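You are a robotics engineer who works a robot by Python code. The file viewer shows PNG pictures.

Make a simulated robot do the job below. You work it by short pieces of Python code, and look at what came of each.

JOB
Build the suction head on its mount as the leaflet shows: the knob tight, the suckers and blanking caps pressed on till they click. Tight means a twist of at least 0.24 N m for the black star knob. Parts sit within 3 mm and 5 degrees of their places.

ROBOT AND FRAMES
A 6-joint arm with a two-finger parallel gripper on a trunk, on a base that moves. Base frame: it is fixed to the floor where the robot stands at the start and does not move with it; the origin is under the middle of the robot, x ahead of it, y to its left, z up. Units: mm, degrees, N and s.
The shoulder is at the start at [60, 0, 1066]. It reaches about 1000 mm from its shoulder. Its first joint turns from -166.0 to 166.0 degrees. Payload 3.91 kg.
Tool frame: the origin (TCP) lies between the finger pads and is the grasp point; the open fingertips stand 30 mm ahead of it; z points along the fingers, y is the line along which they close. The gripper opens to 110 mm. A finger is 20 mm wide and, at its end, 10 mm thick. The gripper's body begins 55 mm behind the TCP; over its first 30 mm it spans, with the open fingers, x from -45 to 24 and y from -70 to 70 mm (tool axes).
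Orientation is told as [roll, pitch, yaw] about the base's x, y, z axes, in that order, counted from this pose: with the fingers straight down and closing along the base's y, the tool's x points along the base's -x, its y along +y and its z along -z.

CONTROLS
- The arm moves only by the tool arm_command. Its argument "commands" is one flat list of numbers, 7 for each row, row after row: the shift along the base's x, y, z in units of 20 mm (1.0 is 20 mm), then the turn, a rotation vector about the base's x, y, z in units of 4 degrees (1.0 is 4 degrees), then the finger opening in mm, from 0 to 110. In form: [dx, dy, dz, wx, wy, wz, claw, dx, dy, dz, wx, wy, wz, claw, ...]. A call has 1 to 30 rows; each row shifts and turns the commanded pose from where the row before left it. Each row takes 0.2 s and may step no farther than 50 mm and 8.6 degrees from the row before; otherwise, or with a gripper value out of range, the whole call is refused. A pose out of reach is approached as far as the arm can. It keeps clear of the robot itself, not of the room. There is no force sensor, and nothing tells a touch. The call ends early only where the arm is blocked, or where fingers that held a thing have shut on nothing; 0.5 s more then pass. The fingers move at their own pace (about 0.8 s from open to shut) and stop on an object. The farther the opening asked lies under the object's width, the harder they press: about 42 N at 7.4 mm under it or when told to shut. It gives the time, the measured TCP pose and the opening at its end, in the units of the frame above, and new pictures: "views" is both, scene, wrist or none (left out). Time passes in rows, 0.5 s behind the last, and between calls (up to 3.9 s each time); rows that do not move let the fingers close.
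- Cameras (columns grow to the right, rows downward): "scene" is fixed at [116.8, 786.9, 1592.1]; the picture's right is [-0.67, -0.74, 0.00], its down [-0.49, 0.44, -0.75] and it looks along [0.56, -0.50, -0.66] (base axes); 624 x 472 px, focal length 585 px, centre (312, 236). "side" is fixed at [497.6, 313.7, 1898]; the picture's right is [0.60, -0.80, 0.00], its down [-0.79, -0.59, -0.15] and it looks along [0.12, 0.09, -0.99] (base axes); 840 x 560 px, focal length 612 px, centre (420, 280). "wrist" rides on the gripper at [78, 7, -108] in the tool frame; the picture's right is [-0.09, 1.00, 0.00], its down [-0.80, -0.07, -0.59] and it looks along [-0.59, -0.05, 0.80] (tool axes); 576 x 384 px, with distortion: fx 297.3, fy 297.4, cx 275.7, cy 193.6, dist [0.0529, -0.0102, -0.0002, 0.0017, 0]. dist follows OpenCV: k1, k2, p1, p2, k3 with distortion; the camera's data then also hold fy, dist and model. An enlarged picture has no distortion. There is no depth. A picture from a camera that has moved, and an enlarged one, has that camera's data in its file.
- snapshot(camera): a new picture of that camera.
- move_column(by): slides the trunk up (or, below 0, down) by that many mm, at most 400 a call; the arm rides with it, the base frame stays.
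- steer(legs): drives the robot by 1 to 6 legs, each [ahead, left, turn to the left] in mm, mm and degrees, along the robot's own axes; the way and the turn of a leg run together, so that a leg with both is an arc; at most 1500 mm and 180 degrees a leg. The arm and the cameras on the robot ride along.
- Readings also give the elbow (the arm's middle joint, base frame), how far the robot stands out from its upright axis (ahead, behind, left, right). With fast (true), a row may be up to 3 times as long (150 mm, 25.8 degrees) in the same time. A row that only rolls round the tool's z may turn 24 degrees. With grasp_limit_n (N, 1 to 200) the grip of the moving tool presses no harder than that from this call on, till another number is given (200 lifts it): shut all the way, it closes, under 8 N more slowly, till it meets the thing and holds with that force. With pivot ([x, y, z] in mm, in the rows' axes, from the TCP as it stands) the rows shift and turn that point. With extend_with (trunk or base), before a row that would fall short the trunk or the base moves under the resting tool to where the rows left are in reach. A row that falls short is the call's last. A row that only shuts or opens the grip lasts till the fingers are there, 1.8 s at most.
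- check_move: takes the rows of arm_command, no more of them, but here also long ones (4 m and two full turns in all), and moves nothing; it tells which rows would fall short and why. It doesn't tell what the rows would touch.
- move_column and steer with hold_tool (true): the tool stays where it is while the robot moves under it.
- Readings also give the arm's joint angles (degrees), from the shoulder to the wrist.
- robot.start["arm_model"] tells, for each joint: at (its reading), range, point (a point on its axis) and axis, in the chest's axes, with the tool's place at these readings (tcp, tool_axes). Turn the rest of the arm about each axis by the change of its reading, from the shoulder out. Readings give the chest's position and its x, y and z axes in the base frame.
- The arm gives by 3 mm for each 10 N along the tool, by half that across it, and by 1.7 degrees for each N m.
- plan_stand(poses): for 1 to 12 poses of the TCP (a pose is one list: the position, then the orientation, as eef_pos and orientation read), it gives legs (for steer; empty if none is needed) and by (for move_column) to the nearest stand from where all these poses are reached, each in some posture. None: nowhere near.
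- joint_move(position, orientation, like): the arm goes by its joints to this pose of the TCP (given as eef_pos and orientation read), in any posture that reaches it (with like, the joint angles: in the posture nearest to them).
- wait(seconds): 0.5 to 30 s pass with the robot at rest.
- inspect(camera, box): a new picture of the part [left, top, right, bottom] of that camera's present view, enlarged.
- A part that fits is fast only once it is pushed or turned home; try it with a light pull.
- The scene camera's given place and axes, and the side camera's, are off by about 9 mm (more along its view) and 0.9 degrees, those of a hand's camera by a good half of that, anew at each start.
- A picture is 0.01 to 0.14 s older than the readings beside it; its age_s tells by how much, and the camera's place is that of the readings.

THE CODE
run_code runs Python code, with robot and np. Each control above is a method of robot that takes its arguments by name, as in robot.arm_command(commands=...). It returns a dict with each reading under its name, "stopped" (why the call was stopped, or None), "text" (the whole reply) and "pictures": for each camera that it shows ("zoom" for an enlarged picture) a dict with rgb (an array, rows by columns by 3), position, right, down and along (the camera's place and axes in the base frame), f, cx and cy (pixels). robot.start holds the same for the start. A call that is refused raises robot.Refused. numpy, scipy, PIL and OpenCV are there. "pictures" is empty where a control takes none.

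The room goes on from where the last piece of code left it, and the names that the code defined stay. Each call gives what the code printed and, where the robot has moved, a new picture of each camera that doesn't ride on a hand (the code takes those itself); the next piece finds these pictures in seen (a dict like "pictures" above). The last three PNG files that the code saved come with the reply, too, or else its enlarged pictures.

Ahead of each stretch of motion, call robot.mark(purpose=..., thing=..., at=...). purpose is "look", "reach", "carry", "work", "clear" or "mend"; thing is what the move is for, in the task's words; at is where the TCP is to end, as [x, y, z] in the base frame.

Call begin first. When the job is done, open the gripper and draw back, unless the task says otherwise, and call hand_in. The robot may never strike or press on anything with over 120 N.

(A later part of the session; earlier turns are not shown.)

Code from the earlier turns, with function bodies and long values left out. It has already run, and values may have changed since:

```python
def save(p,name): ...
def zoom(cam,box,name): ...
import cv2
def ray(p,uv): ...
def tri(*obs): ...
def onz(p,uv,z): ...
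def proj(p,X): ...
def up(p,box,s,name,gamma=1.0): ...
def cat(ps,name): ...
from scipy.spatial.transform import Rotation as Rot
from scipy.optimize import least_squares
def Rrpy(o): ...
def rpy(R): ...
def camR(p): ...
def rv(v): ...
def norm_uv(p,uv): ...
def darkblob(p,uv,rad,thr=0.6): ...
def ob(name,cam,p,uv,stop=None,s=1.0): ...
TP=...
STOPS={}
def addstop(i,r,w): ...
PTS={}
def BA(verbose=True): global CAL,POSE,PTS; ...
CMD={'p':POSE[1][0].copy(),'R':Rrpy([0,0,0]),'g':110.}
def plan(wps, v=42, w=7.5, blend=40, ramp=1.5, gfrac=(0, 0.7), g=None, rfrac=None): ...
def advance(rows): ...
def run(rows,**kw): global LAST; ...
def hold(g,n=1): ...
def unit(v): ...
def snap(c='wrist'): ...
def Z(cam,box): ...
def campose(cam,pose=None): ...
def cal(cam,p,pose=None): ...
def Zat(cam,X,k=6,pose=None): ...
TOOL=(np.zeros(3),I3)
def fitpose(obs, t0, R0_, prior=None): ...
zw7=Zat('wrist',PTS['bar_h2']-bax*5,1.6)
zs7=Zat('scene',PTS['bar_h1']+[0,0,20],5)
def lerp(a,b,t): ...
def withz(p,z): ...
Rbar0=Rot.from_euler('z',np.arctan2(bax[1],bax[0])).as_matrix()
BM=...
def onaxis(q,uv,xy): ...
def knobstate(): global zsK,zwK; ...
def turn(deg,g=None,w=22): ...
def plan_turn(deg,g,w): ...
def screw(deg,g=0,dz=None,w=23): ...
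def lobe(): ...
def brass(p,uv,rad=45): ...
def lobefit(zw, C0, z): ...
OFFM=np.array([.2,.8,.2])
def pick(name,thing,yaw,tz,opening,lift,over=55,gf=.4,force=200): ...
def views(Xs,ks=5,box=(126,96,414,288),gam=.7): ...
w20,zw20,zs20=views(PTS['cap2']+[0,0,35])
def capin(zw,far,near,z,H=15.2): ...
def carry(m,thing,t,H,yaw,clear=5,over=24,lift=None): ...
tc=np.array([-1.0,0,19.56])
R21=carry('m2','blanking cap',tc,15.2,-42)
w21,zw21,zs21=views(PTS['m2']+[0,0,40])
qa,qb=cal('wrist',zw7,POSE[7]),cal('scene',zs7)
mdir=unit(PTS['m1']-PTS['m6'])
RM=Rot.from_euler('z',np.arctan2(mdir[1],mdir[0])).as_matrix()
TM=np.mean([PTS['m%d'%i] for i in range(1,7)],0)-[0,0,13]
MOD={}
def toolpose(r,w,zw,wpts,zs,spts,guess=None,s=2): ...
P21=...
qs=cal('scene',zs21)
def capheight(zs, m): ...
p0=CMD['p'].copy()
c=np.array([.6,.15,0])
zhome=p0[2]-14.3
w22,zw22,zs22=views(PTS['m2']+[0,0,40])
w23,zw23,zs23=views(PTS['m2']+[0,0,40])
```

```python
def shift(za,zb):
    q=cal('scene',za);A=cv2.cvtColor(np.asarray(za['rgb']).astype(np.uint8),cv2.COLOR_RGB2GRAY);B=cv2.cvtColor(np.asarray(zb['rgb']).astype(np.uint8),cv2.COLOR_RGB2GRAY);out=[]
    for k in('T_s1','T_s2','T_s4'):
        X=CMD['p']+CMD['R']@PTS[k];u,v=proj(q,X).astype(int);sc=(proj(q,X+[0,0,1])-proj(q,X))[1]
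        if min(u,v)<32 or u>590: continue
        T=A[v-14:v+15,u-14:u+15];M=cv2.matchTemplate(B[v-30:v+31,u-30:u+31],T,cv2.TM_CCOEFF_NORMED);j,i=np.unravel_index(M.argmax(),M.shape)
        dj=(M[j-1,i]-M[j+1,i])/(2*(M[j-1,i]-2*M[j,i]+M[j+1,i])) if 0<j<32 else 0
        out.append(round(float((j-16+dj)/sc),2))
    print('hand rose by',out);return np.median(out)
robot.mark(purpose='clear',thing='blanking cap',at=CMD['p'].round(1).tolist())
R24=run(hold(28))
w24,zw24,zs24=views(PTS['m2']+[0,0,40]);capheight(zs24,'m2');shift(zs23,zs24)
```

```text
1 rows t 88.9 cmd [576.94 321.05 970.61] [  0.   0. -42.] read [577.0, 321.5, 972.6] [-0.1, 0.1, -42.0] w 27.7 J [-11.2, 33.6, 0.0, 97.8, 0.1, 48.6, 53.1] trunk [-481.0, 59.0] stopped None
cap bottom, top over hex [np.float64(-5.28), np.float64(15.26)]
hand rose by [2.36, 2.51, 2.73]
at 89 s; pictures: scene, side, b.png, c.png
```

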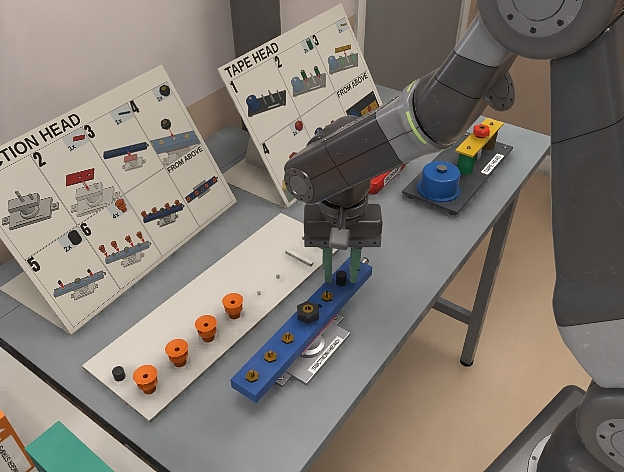

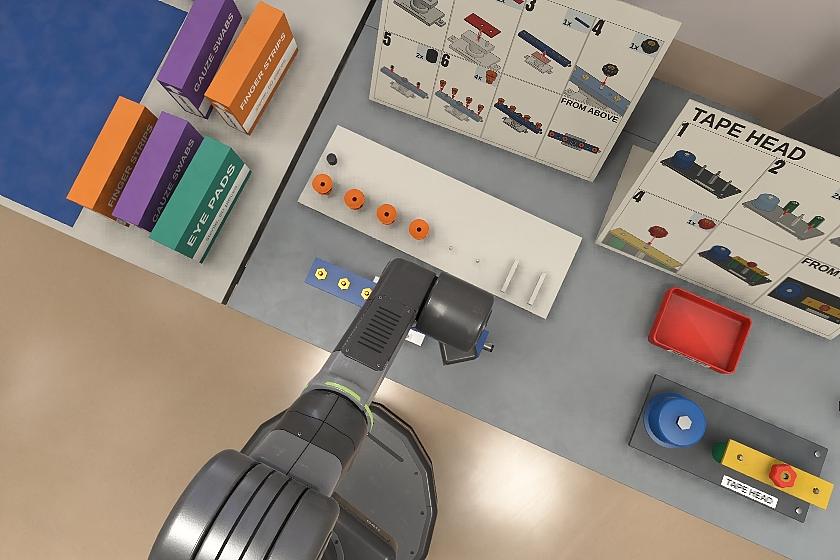

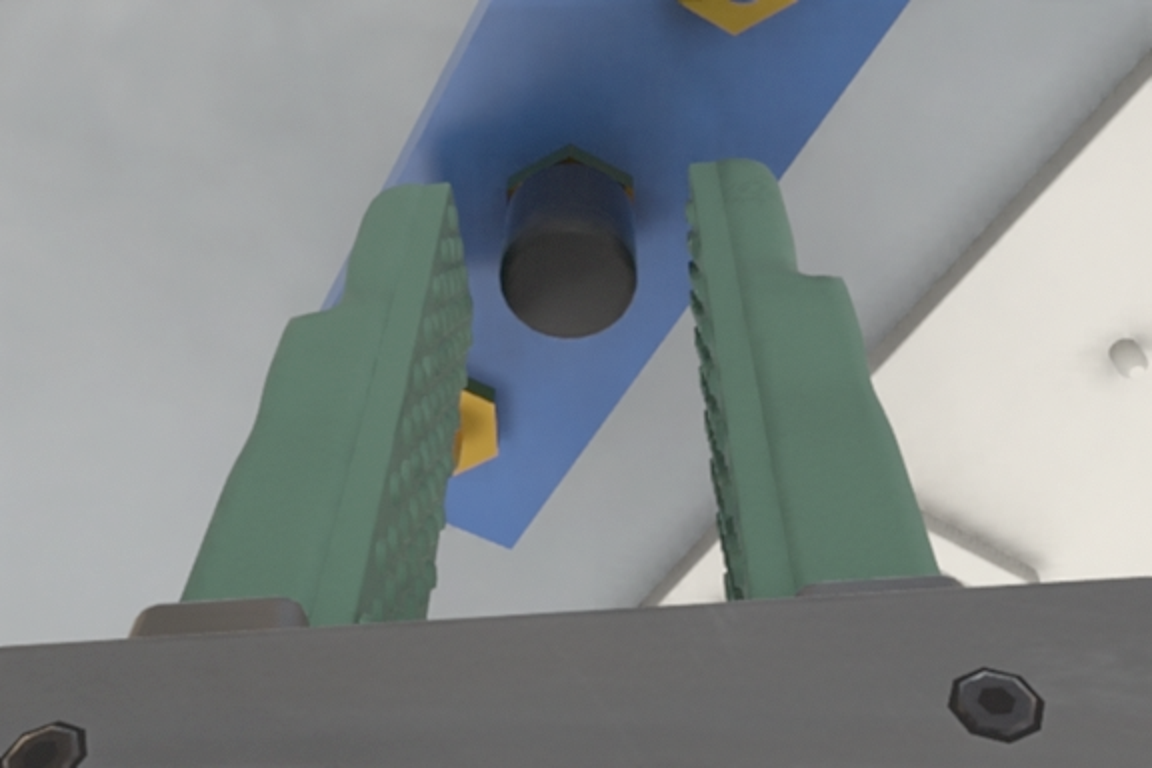

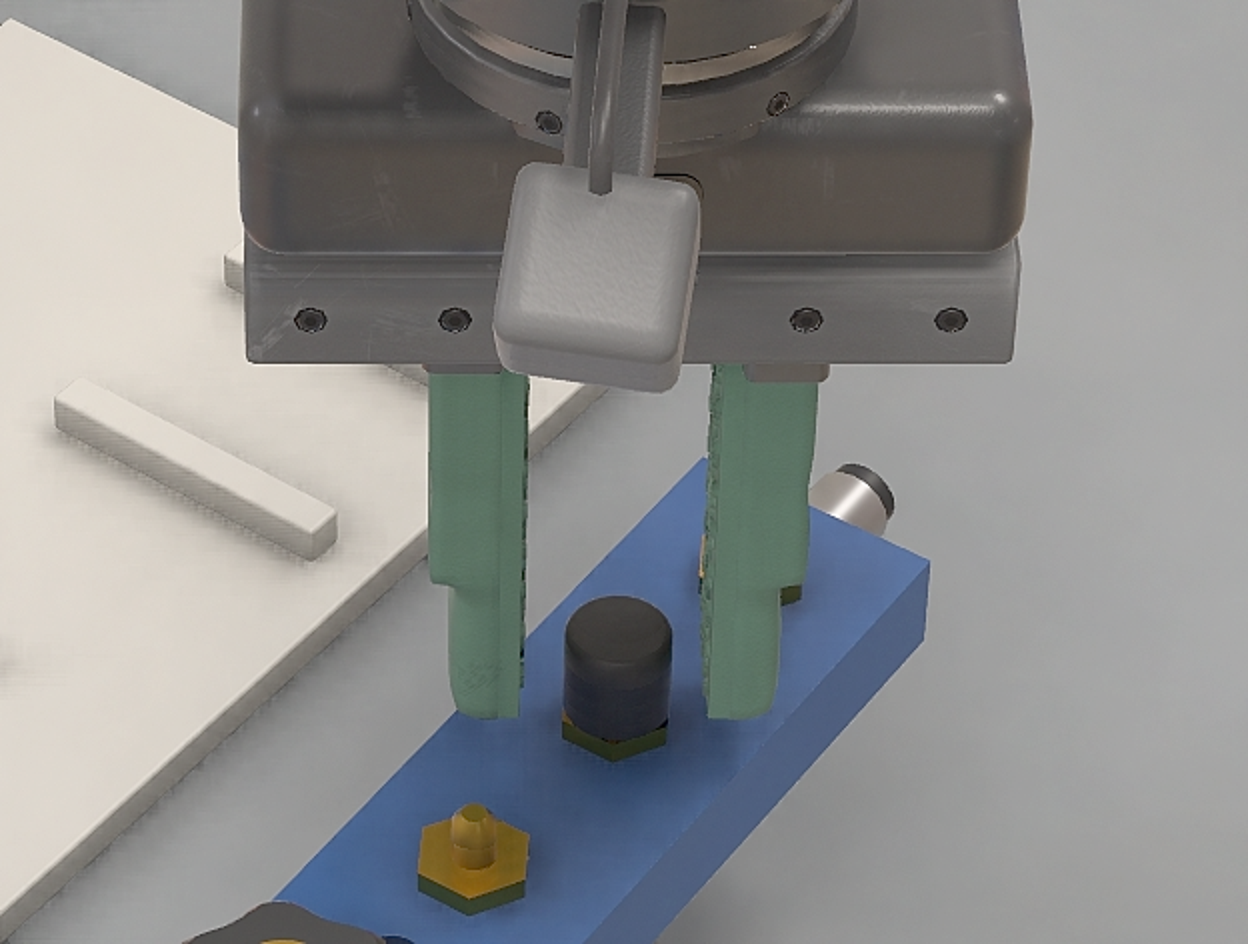

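```python
OFFB=np.array([-.1,1.1,-.3])
R25=pick('cap1','blanking cap',-36,19.5,28,40)
w25,zw25,zs25=views(PTS['cap1']+[0,0,35])
```

```text
17 rows t 93.2 cmd [697.99 655.88 903.04] [  0.   0. -36.] read [699.4, 656.7, 904.1] [-0.3, 0.2, -36.2] w 15.7 J [-38.0, 62.1, 0.0, 53.7, 0.2, 64.3, 74.1] trunk [-481.0, 59.0] stopped None
at 93 s; pictures: scene, side, b.png, c.png
```

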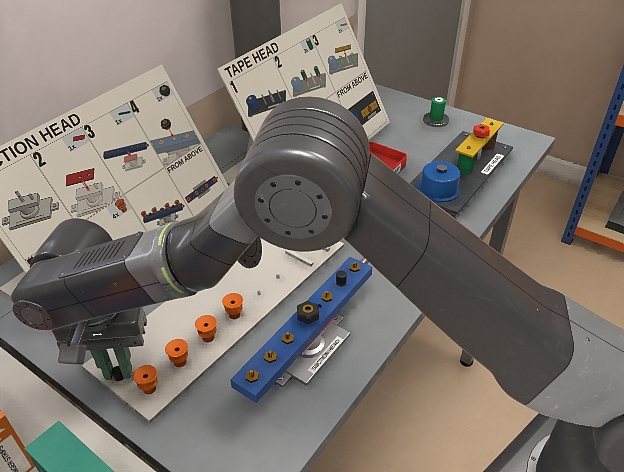

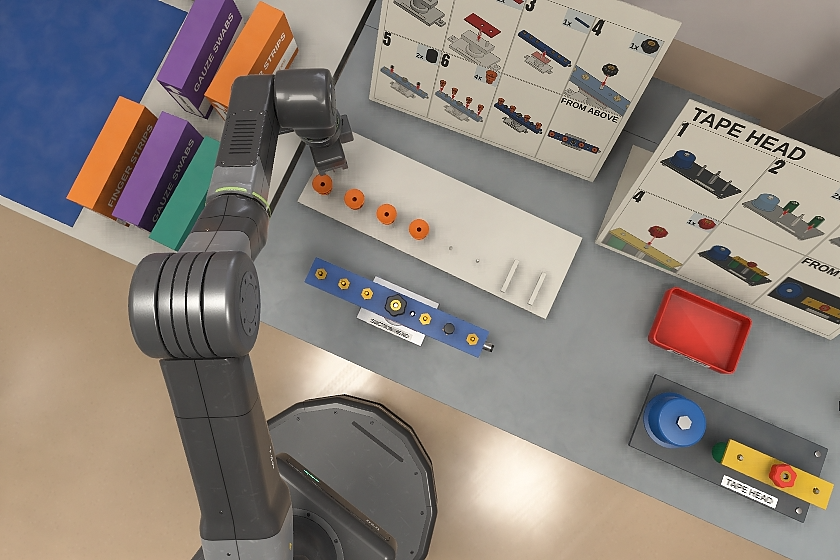

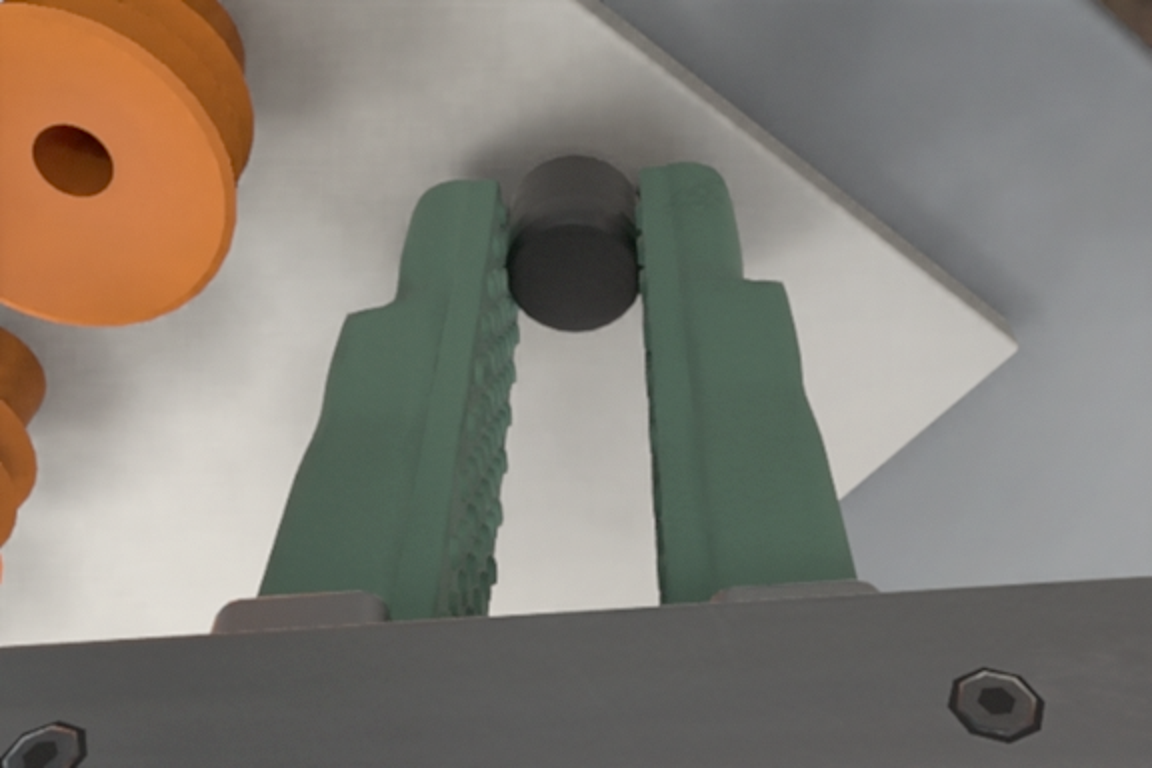

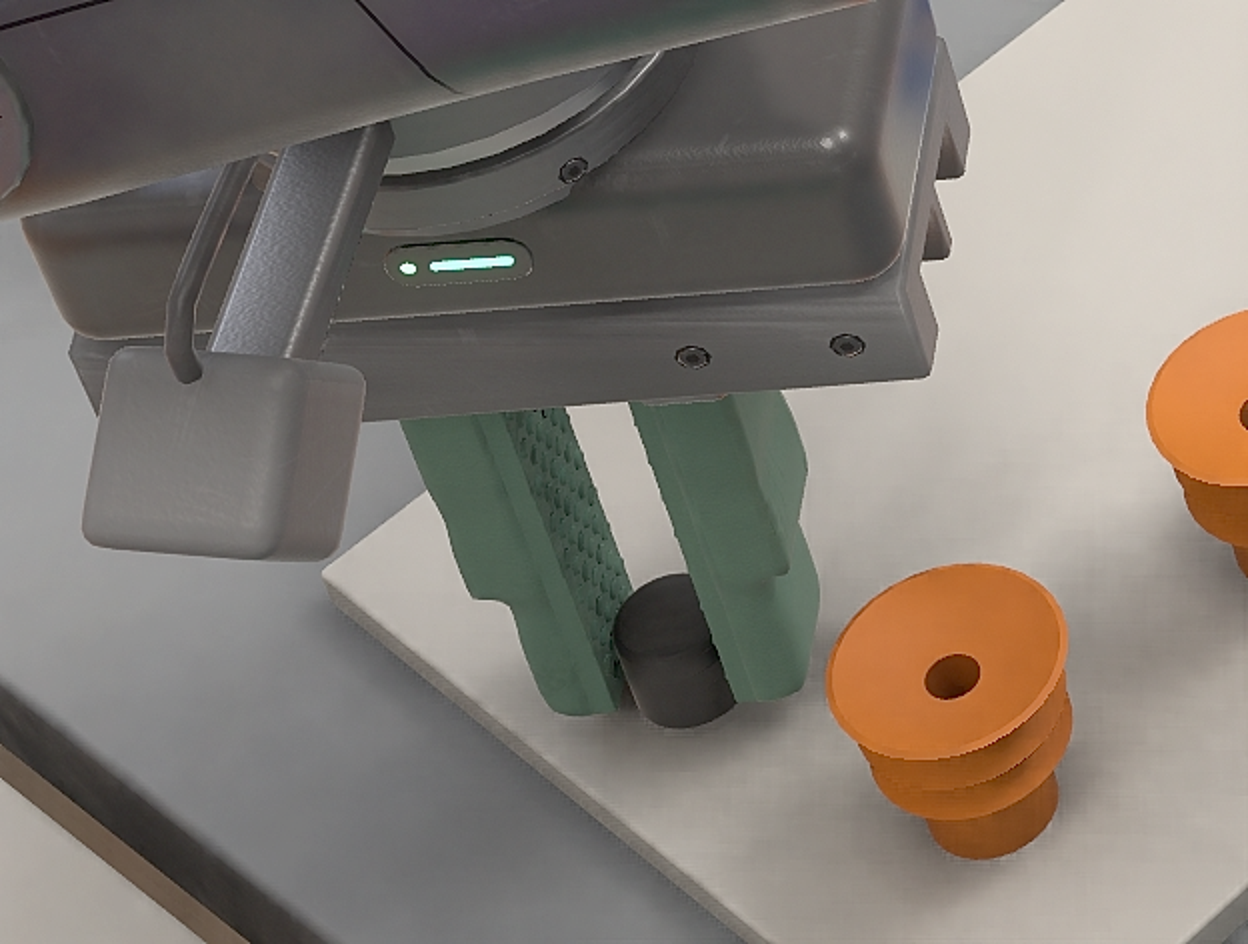

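```python
P25=toolpose(R25,w25,zw25,[(73,160.5,'sh')],zs25,[(693,356.5),(847.5,345)])
z=(P25[1].T@(PTS['cap1']-P25[0]));print(z)
def capin(zw,far,near,z,H=15.1):
    q=cal('wrist',zw,TOOL);f_=onz(q,np.array(far)/2,z+.7);n_=onz(q,np.array(near)/2,z+H);print('far',f_,'near',n_,'dia',n_[0]-f_[0])
    return np.array([(f_[0]+n_[0])/2,0,z])
print(capin(zw20,(577,349),(579,173),19.56))
tc=capin(zw25,(576,331),(577,155),z[2]);print(tc)
R26=carry('m5','blanking cap',tc,15.1,-36)
w26,zw26,zs26=views(PTS['m5']+[0,0,40])
```

```text
stop x [699.4, 656.7, 904.1] [699.1  656.31 903.11] [-0.3, 0.2, -36.2] [ -0.2    0.28 -36.12]
['sh1', 'T_s2', 'T_s1'] [-0.1  0.1  0.3  0.1 -0.1 -0.3 -0.1  0.2  0.3 -0.1 -0.  -0. ]
tool-CMD [1.15 0.78 0.89] [ -0.26   0.24 -36.16]
[ 1.12 -0.38 20.69]
far [-9.5  -0.78 20.26] near [ 7.48  0.9  34.66] dia 16.973673283004246
[-1.01  0.   19.56]
far [-7.55 -0.74 21.39] near [ 9.42  0.81 35.79] dia 16.972650623639026
[ 0.93  0.   20.69]
10 rows t 95.7 cmd [536.61 494.39 983.98] [  0.  -0. -36.] read [536.2, 495.7, 984.4] [-0.2, 0.3, -36.1] w 15.7 J [-34.3, 32.6, 0.0, 96.6, 0.2, 51.0, 70.4] trunk [-481.0, 59.0] stopped None
at 96 s; pictures: scene, side, b.png, c.png
```

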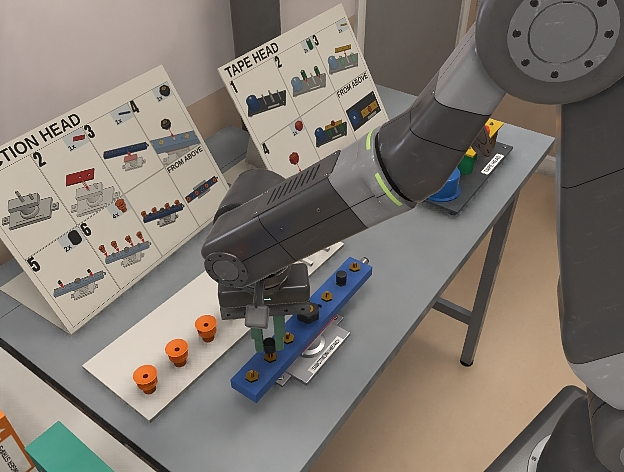

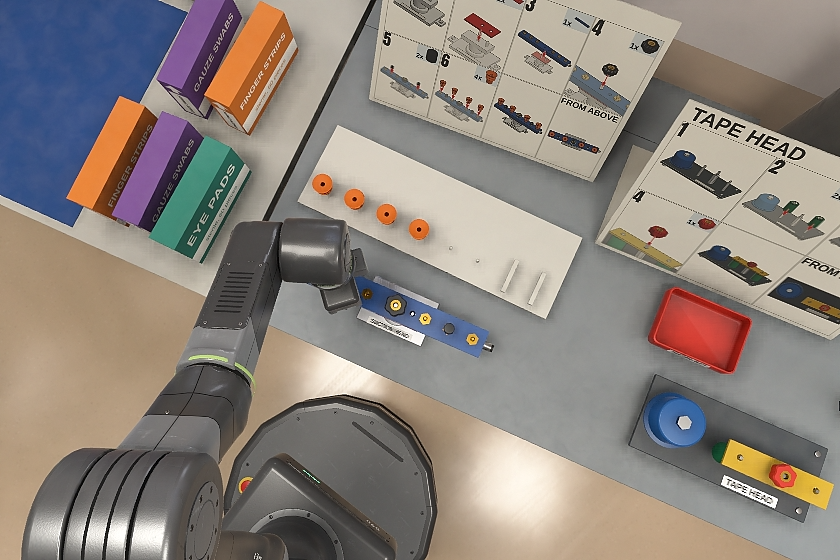

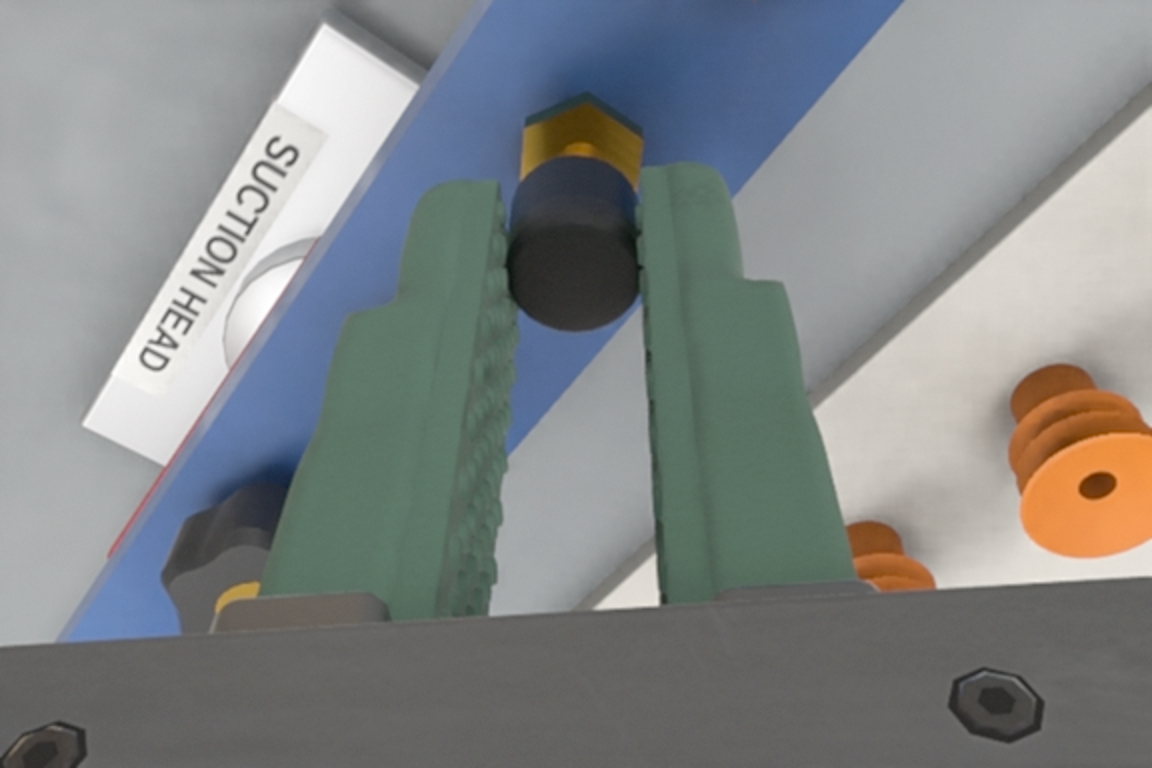

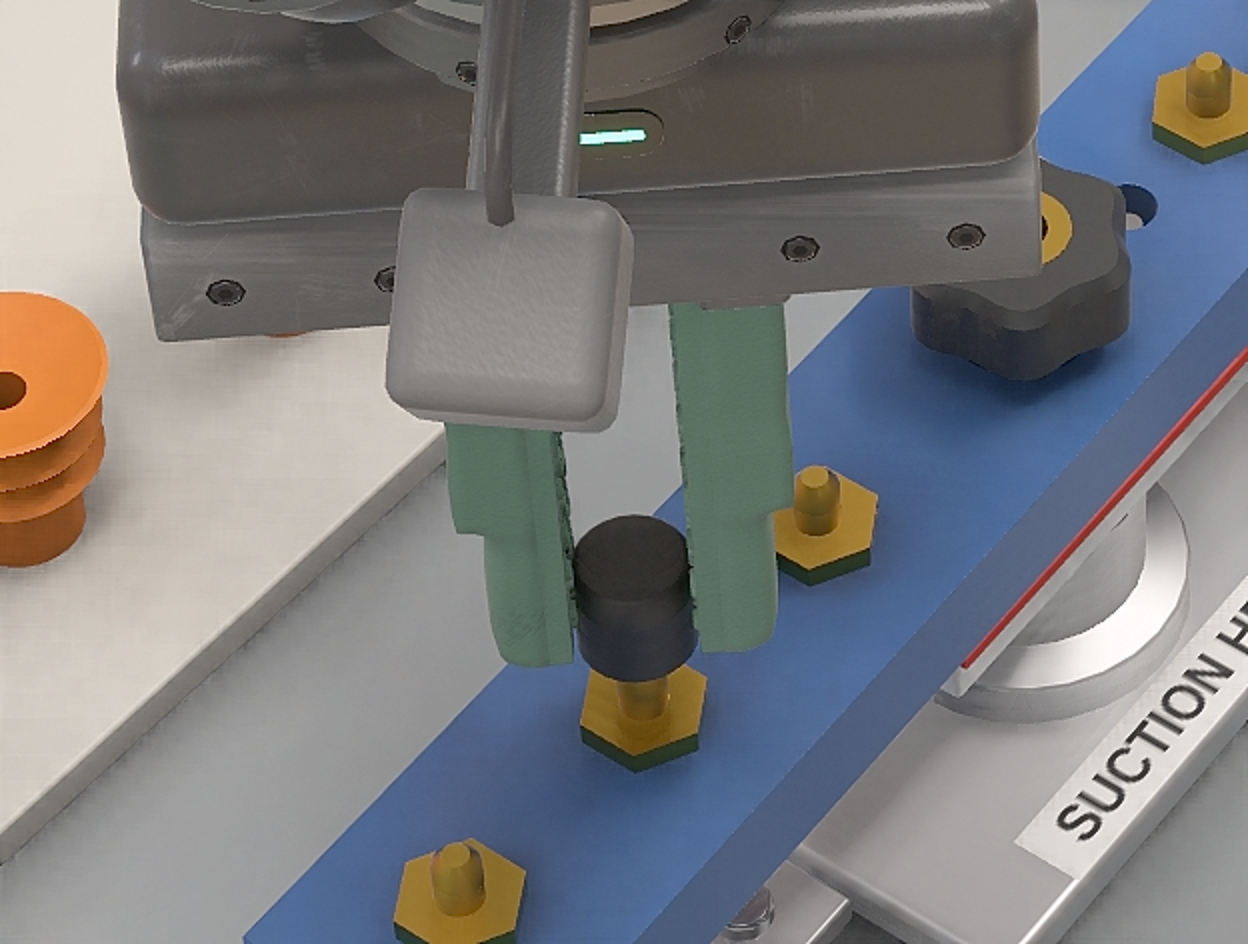

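```python
def press(P,t,H,m,thing,over=6,pull=1.8):
    e=P[0]+P[1]@(t+[0,0,H])-PTS[m];print('bottom - nipple',e)
    assert np.hypot(*e[:2])<2.5 and 2.5<e[2]<8
    p0=CMD['p'].copy();c=-e*[1,1,0];zh=p0[2]-e[2]-9
    robot.mark(purpose='work',thing=thing,at=withz(p0+c,zh).round(1).tolist())
    run(plan([(p0+c+[0,0,-2],None),(withz(p0+c,zh-over),None)],v=4.5,blend=1));return zh
P26=toolpose(R26,w26,zw26,[(587,101,'h'),(523,128,'h'),(588,90,'l'),(1097.5,486,'sh')],zs26,[(225.5,292.5),(800,249),(966.5,236.5)])
zh=press(P26,tc,15.1,'m5','blanking cap')
w27,zw27,zs27=views(PTS['m5']+[0,0,40]);capheight(zs27,'m5')
run(plan([(withz(CMD['p'],zh+1.8),None)],v=5))
w28,zw28,zs28=views(PTS['m5']+[0,0,40]);capheight(zs28,'m5');shift(zs27,zs28)
```

```text
stop x [536.2, 495.7, 984.4] [538.   494.97 984.33] [-0.2, 0.3, -36.1] [ -0.19   0.14 -36.22]
['m5h3', 'm5h4', 'm5l3', 'sh3', 'T_s4', 'T_s2', 'T_s1'] [-0.2  0.2  0.2  0.4 -0.8 -0.1 -0.1 -0.6  0.5  0.4  0.5 -0.2 -0.2 -0.2  0.1 -0.5 -0.2 -0.5  0.8 -0.1]
tool-CMD [0.54 0.44 0.22] [ -0.26   0.25 -36.17]
bottom - nipple [ 0.12 -0.39  5.02]
6 rows t 97.1 cmd [536.49 494.78 963.95] [  0.  -0. -36.] read [536.9, 495.1, 969.9] [-0.1, 0.0, -36.1] w 15.7 J [-34.4, 34.2, 0.0, 97.1, 0.2, 48.6, 70.4] trunk [-481.0, 59.0] stopped None
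cap bottom, top over hex [np.float64(-4.84), np.float64(14.96)]
4 rows t 98.1 cmd [536.49 494.78 971.75] [  0.  -0. -36.] read [537.0, 495.1, 969.9] [-0.1, 0.1, -36.2] w 15.7 J [-34.4, 34.0, 0.0, 97.3, 0.1, 48.8, 70.5] trunk [-481.0, 59.0] stopped None
cap bottom, top over hex [np.float64(-4.84), np.float64(15.38)]
hand rose by [-0.0, -0.04, -0.23]
at 98 s; pictures: scene, side, b.png, c.png
```

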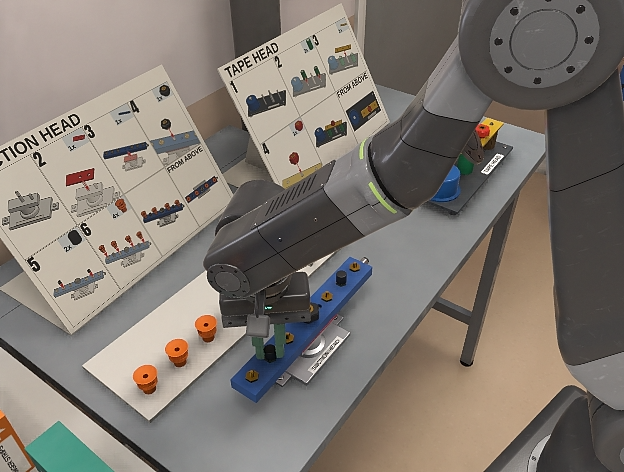

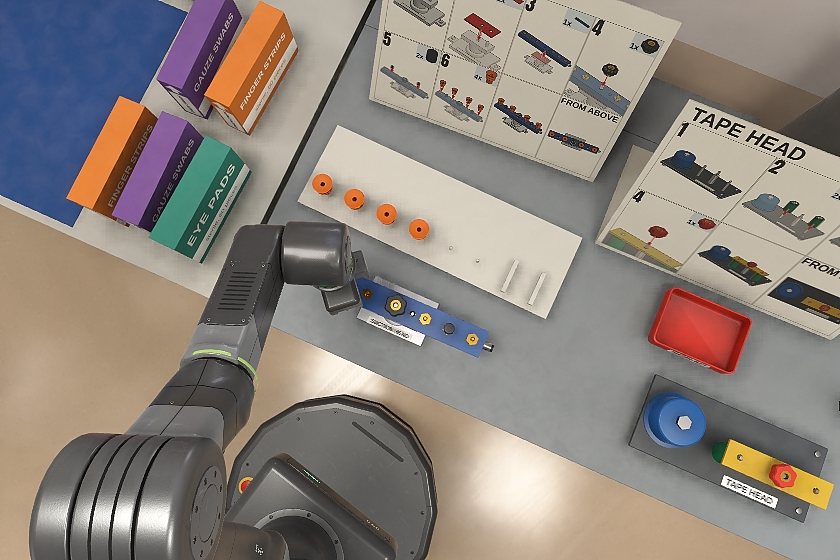

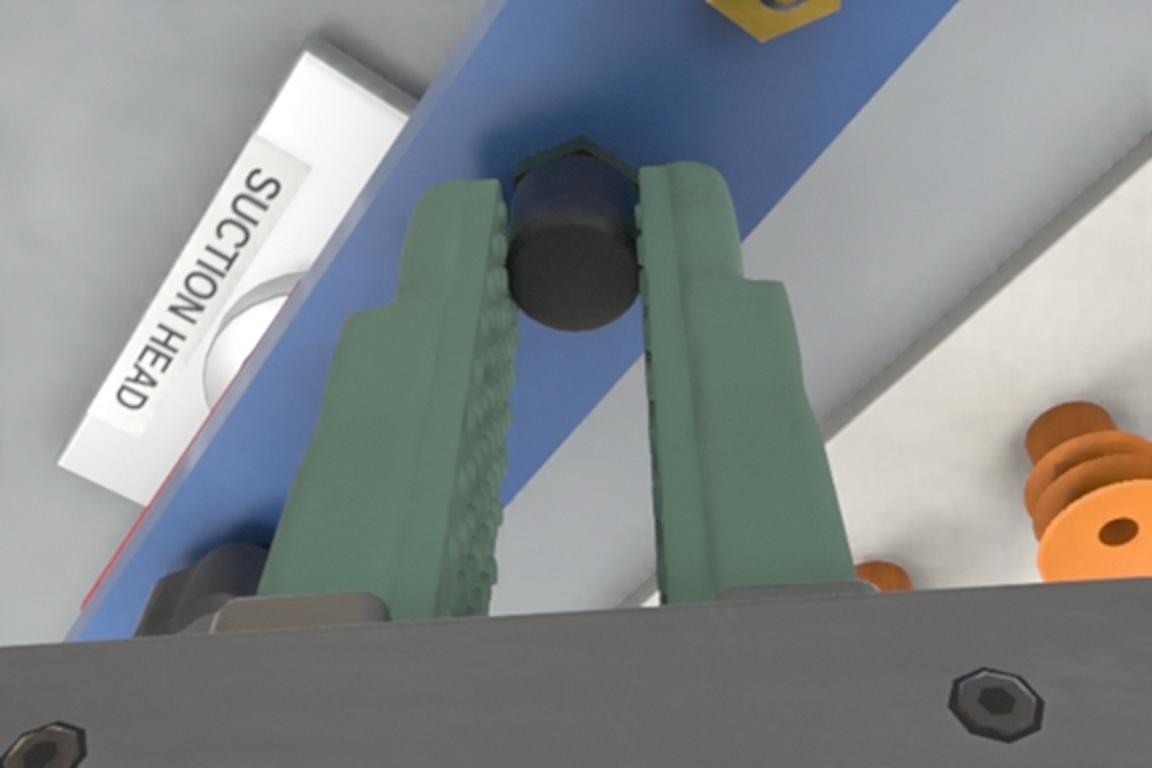

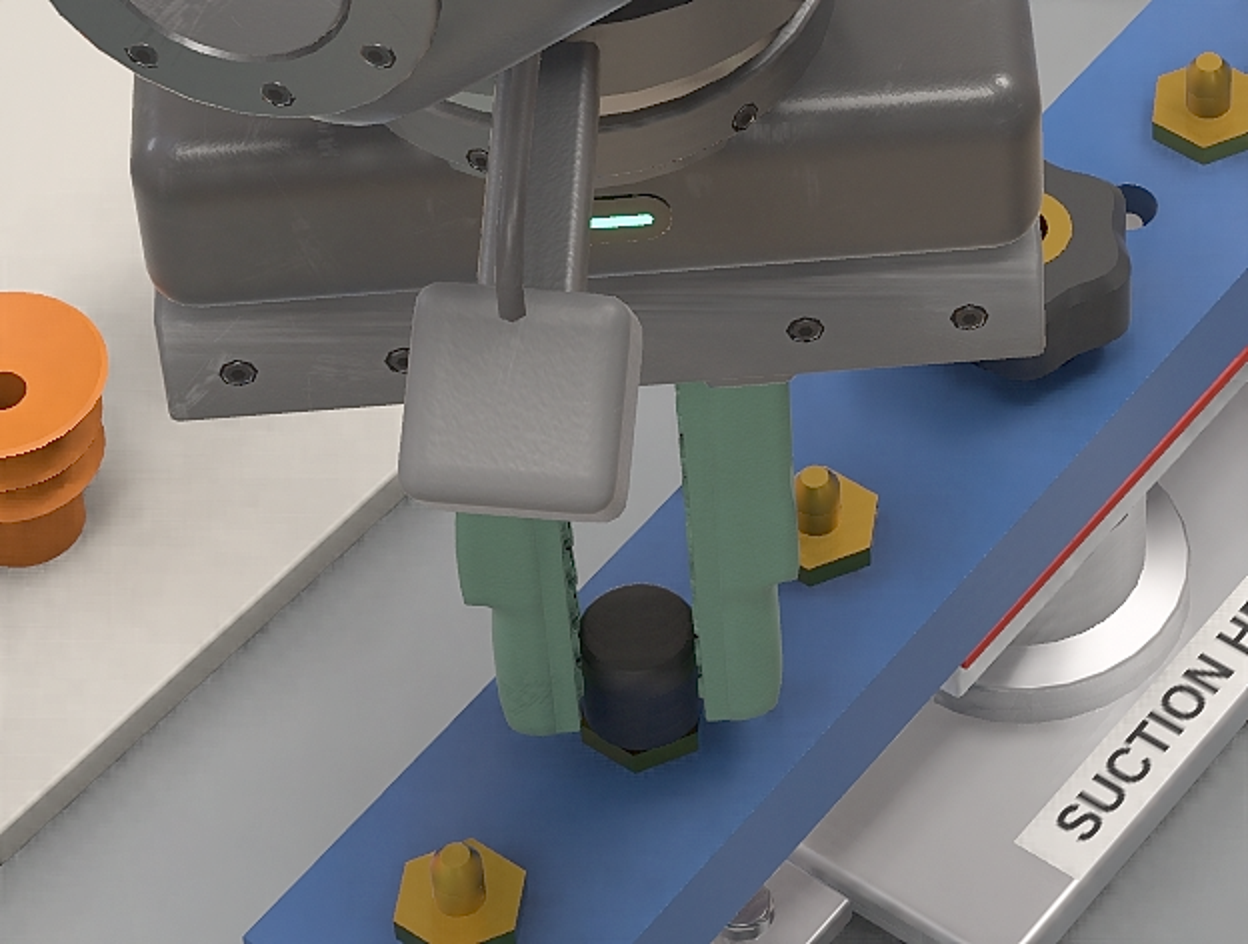

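```python
robot.mark(purpose='clear',thing='blanking cap',at=CMD['p'].round(1).tolist())
run(hold(28))
zs29=Zat('scene',PTS['m5']+[0,0,40],5);capheight(zs29,'m5');sp=shift(zs28,zs29)
assert sp>0.8
OFFB=np.array([.4,1.0,.2])
R30=pick('s4','sucker',-40,9,46,42,over=75,gf=.25)
w30,zw30,zs30=views(PTS['s4']+[0,0,22])
```

```text
1 rows t 99.1 cmd [536.49 494.78 971.75] [  0.  -0. -36.] read [536.9, 494.4, 971.5] [-0.1, 0.2, -36.2] w 28.0 J [-34.4, 33.9, 0.0, 97.0, 0.2, 49.3, 70.4] trunk [-481.0, 59.0] stopped None
cap bottom, top over hex [np.float64(-4.84), np.float64(15.38)]
hand rose by [2.99, 3.0, 2.99]
11 rows t 102.5 cmd [683.09 457.45 911.64] [  0.   0. -40.] read [682.5, 458.5, 911.2] [-0.1, -0.1, -40.1] w 29.8 J [-22.7, 51.2, 0.0, 75.9, 0.0, 52.8, 62.9] trunk [-481.0, 59.0] stopped None
at 103 s; pictures: scene, side, b.png, c.png
```

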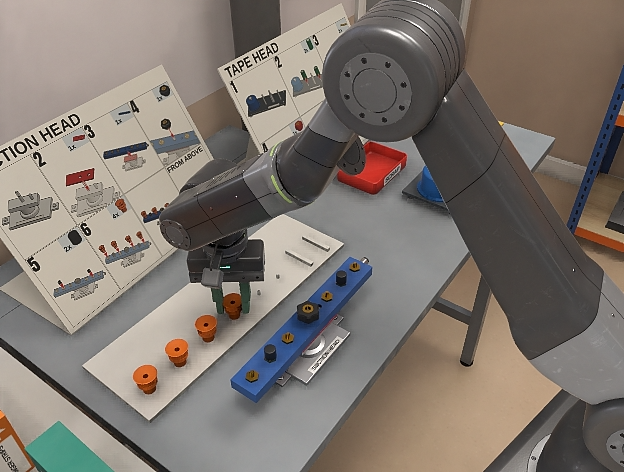

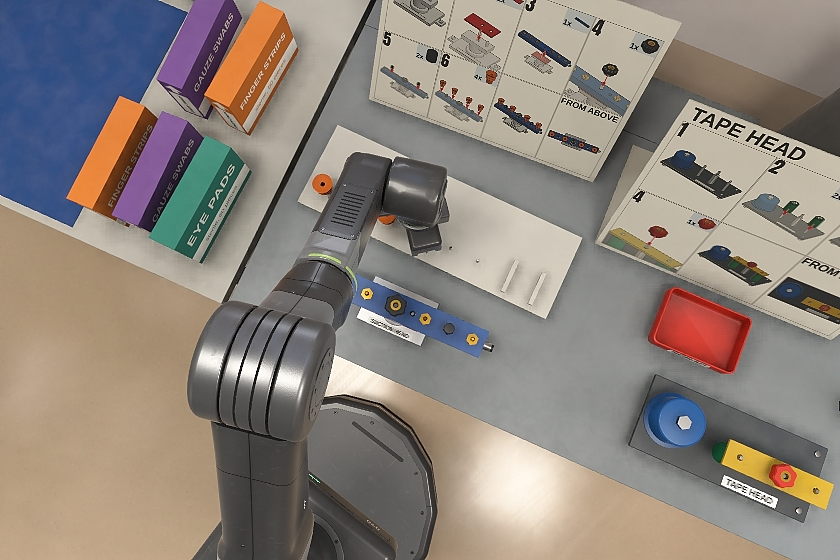

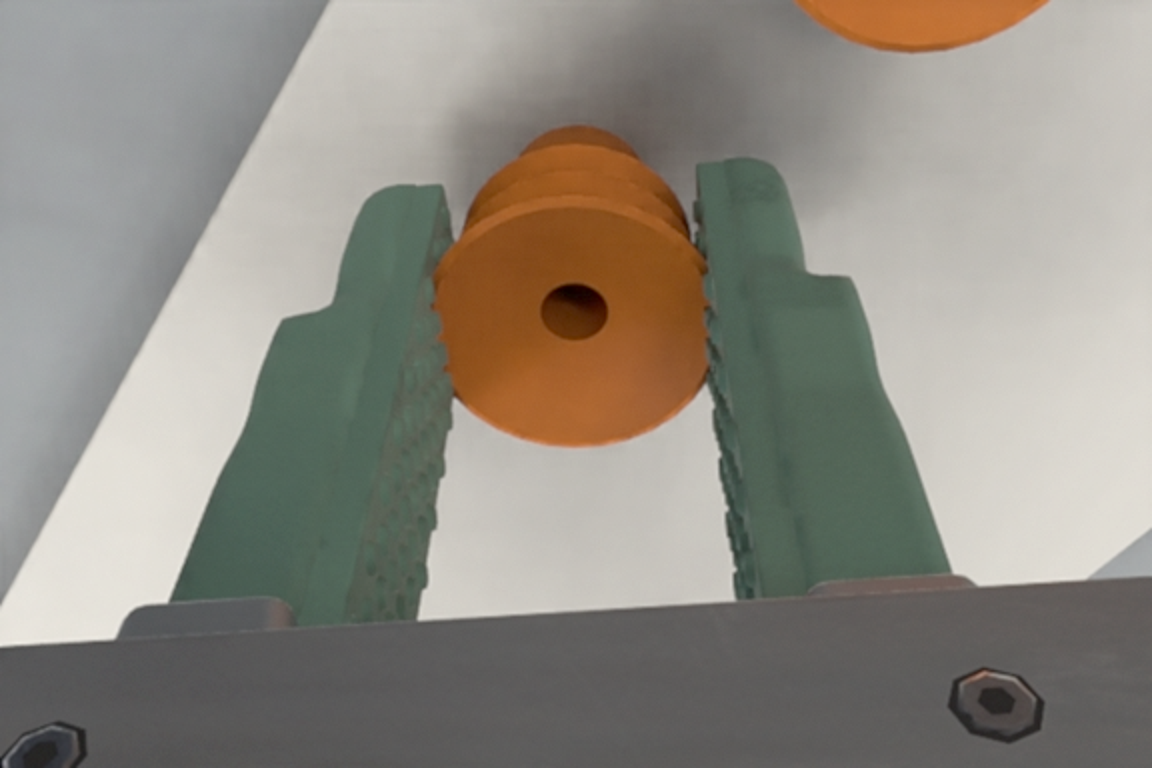

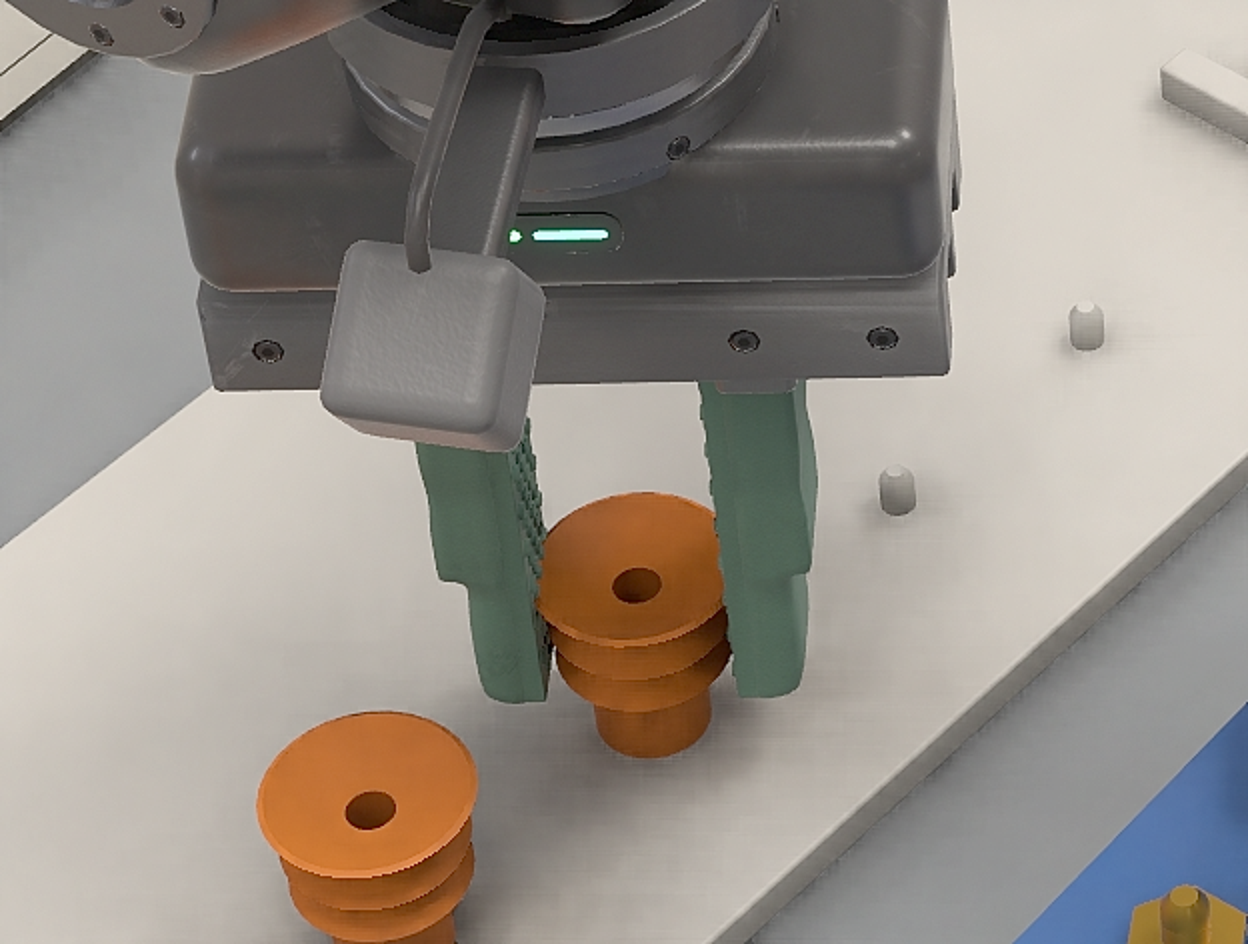

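```python
for k in ['sh1','sh2','sh3','sh4']: MOD[k]=PTS[k]
HS=PTS['sh2'][2]-PTS['bar_c2b'][2];print(HS)
def suckin(P,zw,hole,near,name):
    z=(P[1].T@(PTS[name]-P[0]));q=cal('wrist',zw,TOOL);h=onz(q,np.array(hole)/2,z[2]);n=onz(q,np.array(near)/2,z[2]+HS)
    print('expected',z,'hole',h,'stem near edge',n,'r',n[0]-h[0]);return h
P30=toolpose(R30,w30,zw30,[(574.5,311.5,'sh')],zs30,[(267.5,351.5),(744,341.5),(882.5,338.5)])
ts=suckin(P30,zw30,(574.5,311.5),(579,125),'sh4')
print(proj(cal('scene',zs30),PTS['sh4'])*2)
OFFM=np.array([.2,.6,.3])
R31=carry('m1','sucker',ts,HS,-42)
w31,zw31,zs31=views(PTS['m1']+[0,0,48],box=(126,76,414,268))
```

```text
30.64702841343035
stop x [682.5, 458.5, 911.2] [685.3  458.41 912.77] [-0.1, -0.1, -40.1] [  0.08  -0.01 -40.14]
['sh4', 'T_s4', 'T_s2', 'T_s1'] [-0.6  0.9  0.8 -0.1  0.1 -0.5 -0.2 -0.4  0.1 -0.1 -0.2 -0.6 -0.3 -0.2]
tool-CMD [0.9  0.9  0.15] [ -0.03  -0.1  -40.14]
expected [ 0.49 -0.1  13.01] hole [ 0.63 -0.01 13.01] stem near edge [ 9.98  1.02 43.66] r 9.356518447417955
[638.62 583.79]
10 rows t 105.0 cmd [586.78 281.24 991.72] [  0.   0. -42.] read [587.3, 281.9, 990.7] [0.0, 0.1, -41.9] w 29.6 J [-5.9, 32.4, 0.0, 95.2, 0.0, 52.5, 47.8] trunk [-481.0, 59.0] stopped None
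at 105 s; pictures: scene, side, b.png, c.png
```

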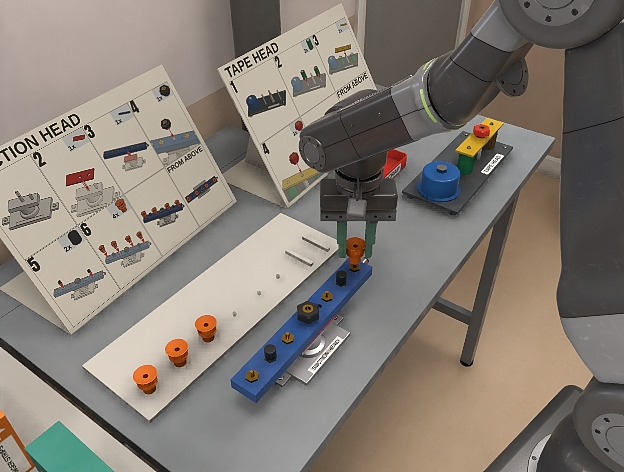

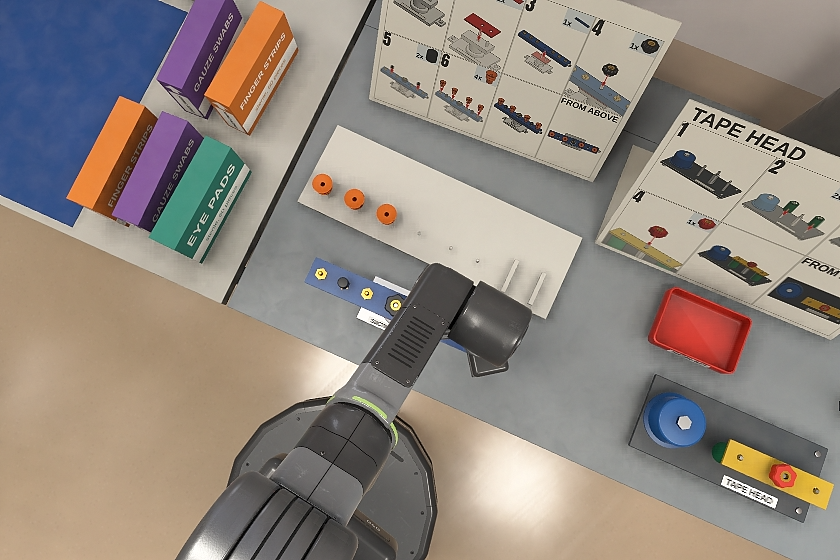

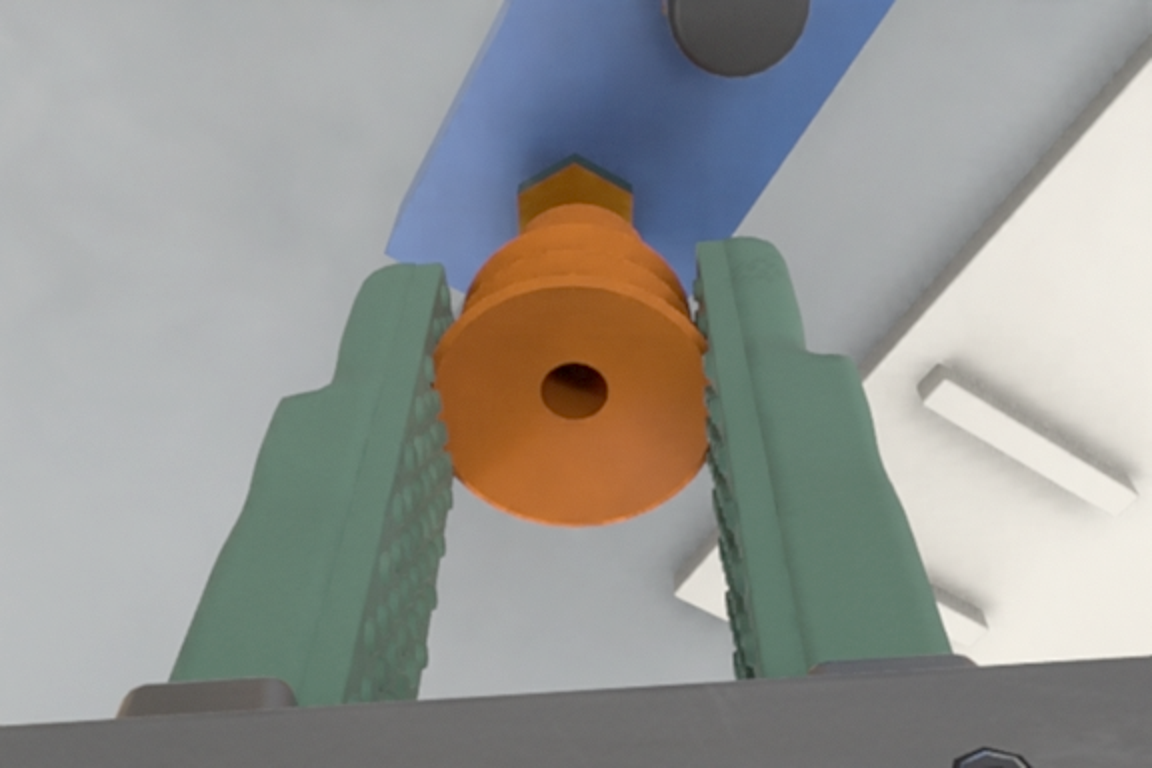

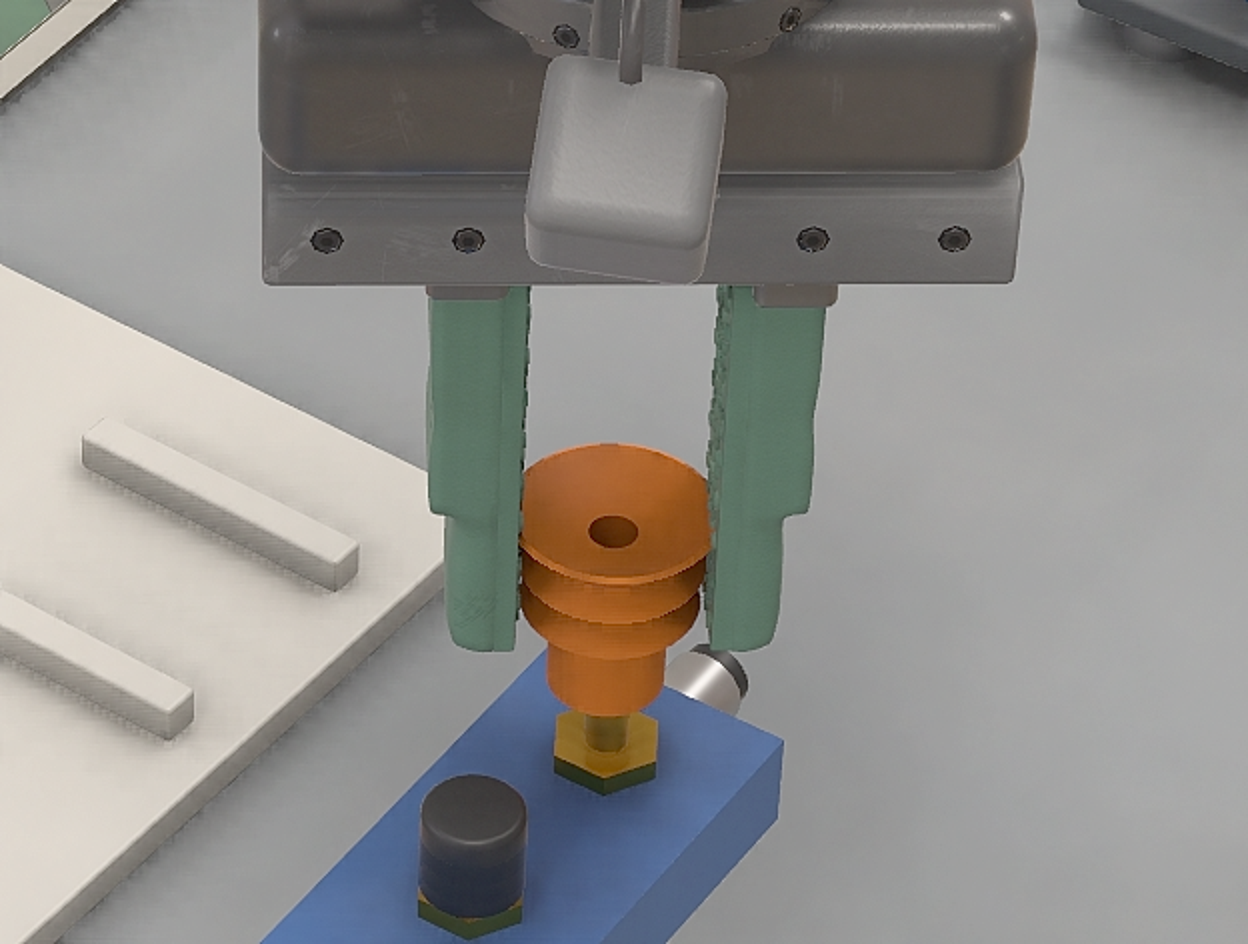

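```python
def suckheight(zs,m):
    q=cal('scene',zs);a=np.asarray(zs['rgb']).astype(float);uv=proj(q,PTS[m]+[0,0,HS-9+1]);g=a[...,0]
    yy,xx=np.mgrid[:g.shape[0],:g.shape[1]];rr=np.hypot(xx-uv[0],(yy-uv[1])*1.2)
    bg=np.median(g[(rr>20)&(rr<28)]);lo=np.percentile(g[rr<20],15);m_=((g<(bg+lo)/2)&(rr<26)).astype(np.uint8)
    cs,_=cv2.findContours(m_,cv2.RETR_EXTERNAL,cv2.CHAIN_APPROX_NONE);c=cv2.convexHull(max(cs,key=cv2.contourArea));M=cv2.moments(c)
    P=onaxis(q,(M['m10']/M['m00']+.5,M['m01']/M['m00']+.5),PTS[m][:2])-PTS[m];print('sucker off axis',P[:2],'bottom over hex',round(P[2]+9-HS,2));return P[2]+9-HS
BX=(126,76,414,268)
P31=toolpose(R31,w31,zw31,[(575,162,'h'),(517.5,194,'h'),(633,194.5,'h'),(576,152,'l'),(384.5,253,'c')],zs31,[(326.5,240.5),(468,240),(813,239.5),(954.5,239)])
zh=press(P31,ts,HS,'m1','sucker')
w32,zw32,zs32=views(PTS['m1']+[0,0,48],box=BX);suckheight(zs32,'m1')
```

```text
stop x [587.3, 281.9, 990.7] [586.41 281.53 991.75] [0.0, 0.1, -41.9] [ -0.12   0.13 -41.98]
['m1h3', 'm1h4', 'm1h2', 'm1l3', 'c1', 'T_s4', 'T_s3', 'T_s2', 'T_s1'] [-0.1  0.1 -0.2  0.2  0.3 -0.3 -0.6 -0.5  0.5  0.3  0.1 -0.1  0.   0.2 -0.  -0.1  0.   0.2  0.6  0.4  0.7  0.   0.3  0.2]
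tool-CMD [0.69 0.9  0.21] [ -0.07   0.13 -41.92]
bottom - nipple [0.38 0.33 4.91]
6 rows t 106.3 cmd [586.4  280.91 971.81] [  0.   0. -42.] read [585.9, 280.6, 978.5] [-0.2, 0.0, -42.0] w 29.6 J [-5.8, 33.8, 0.0, 95.8, -0.1, 50.6, 47.8] trunk [-481.0, 59.0] stopped None
sucker off axis [-0.08 -0.08] bottom over hex 0.24
at 106 s; pictures: scene, side, b.png, c.png
```

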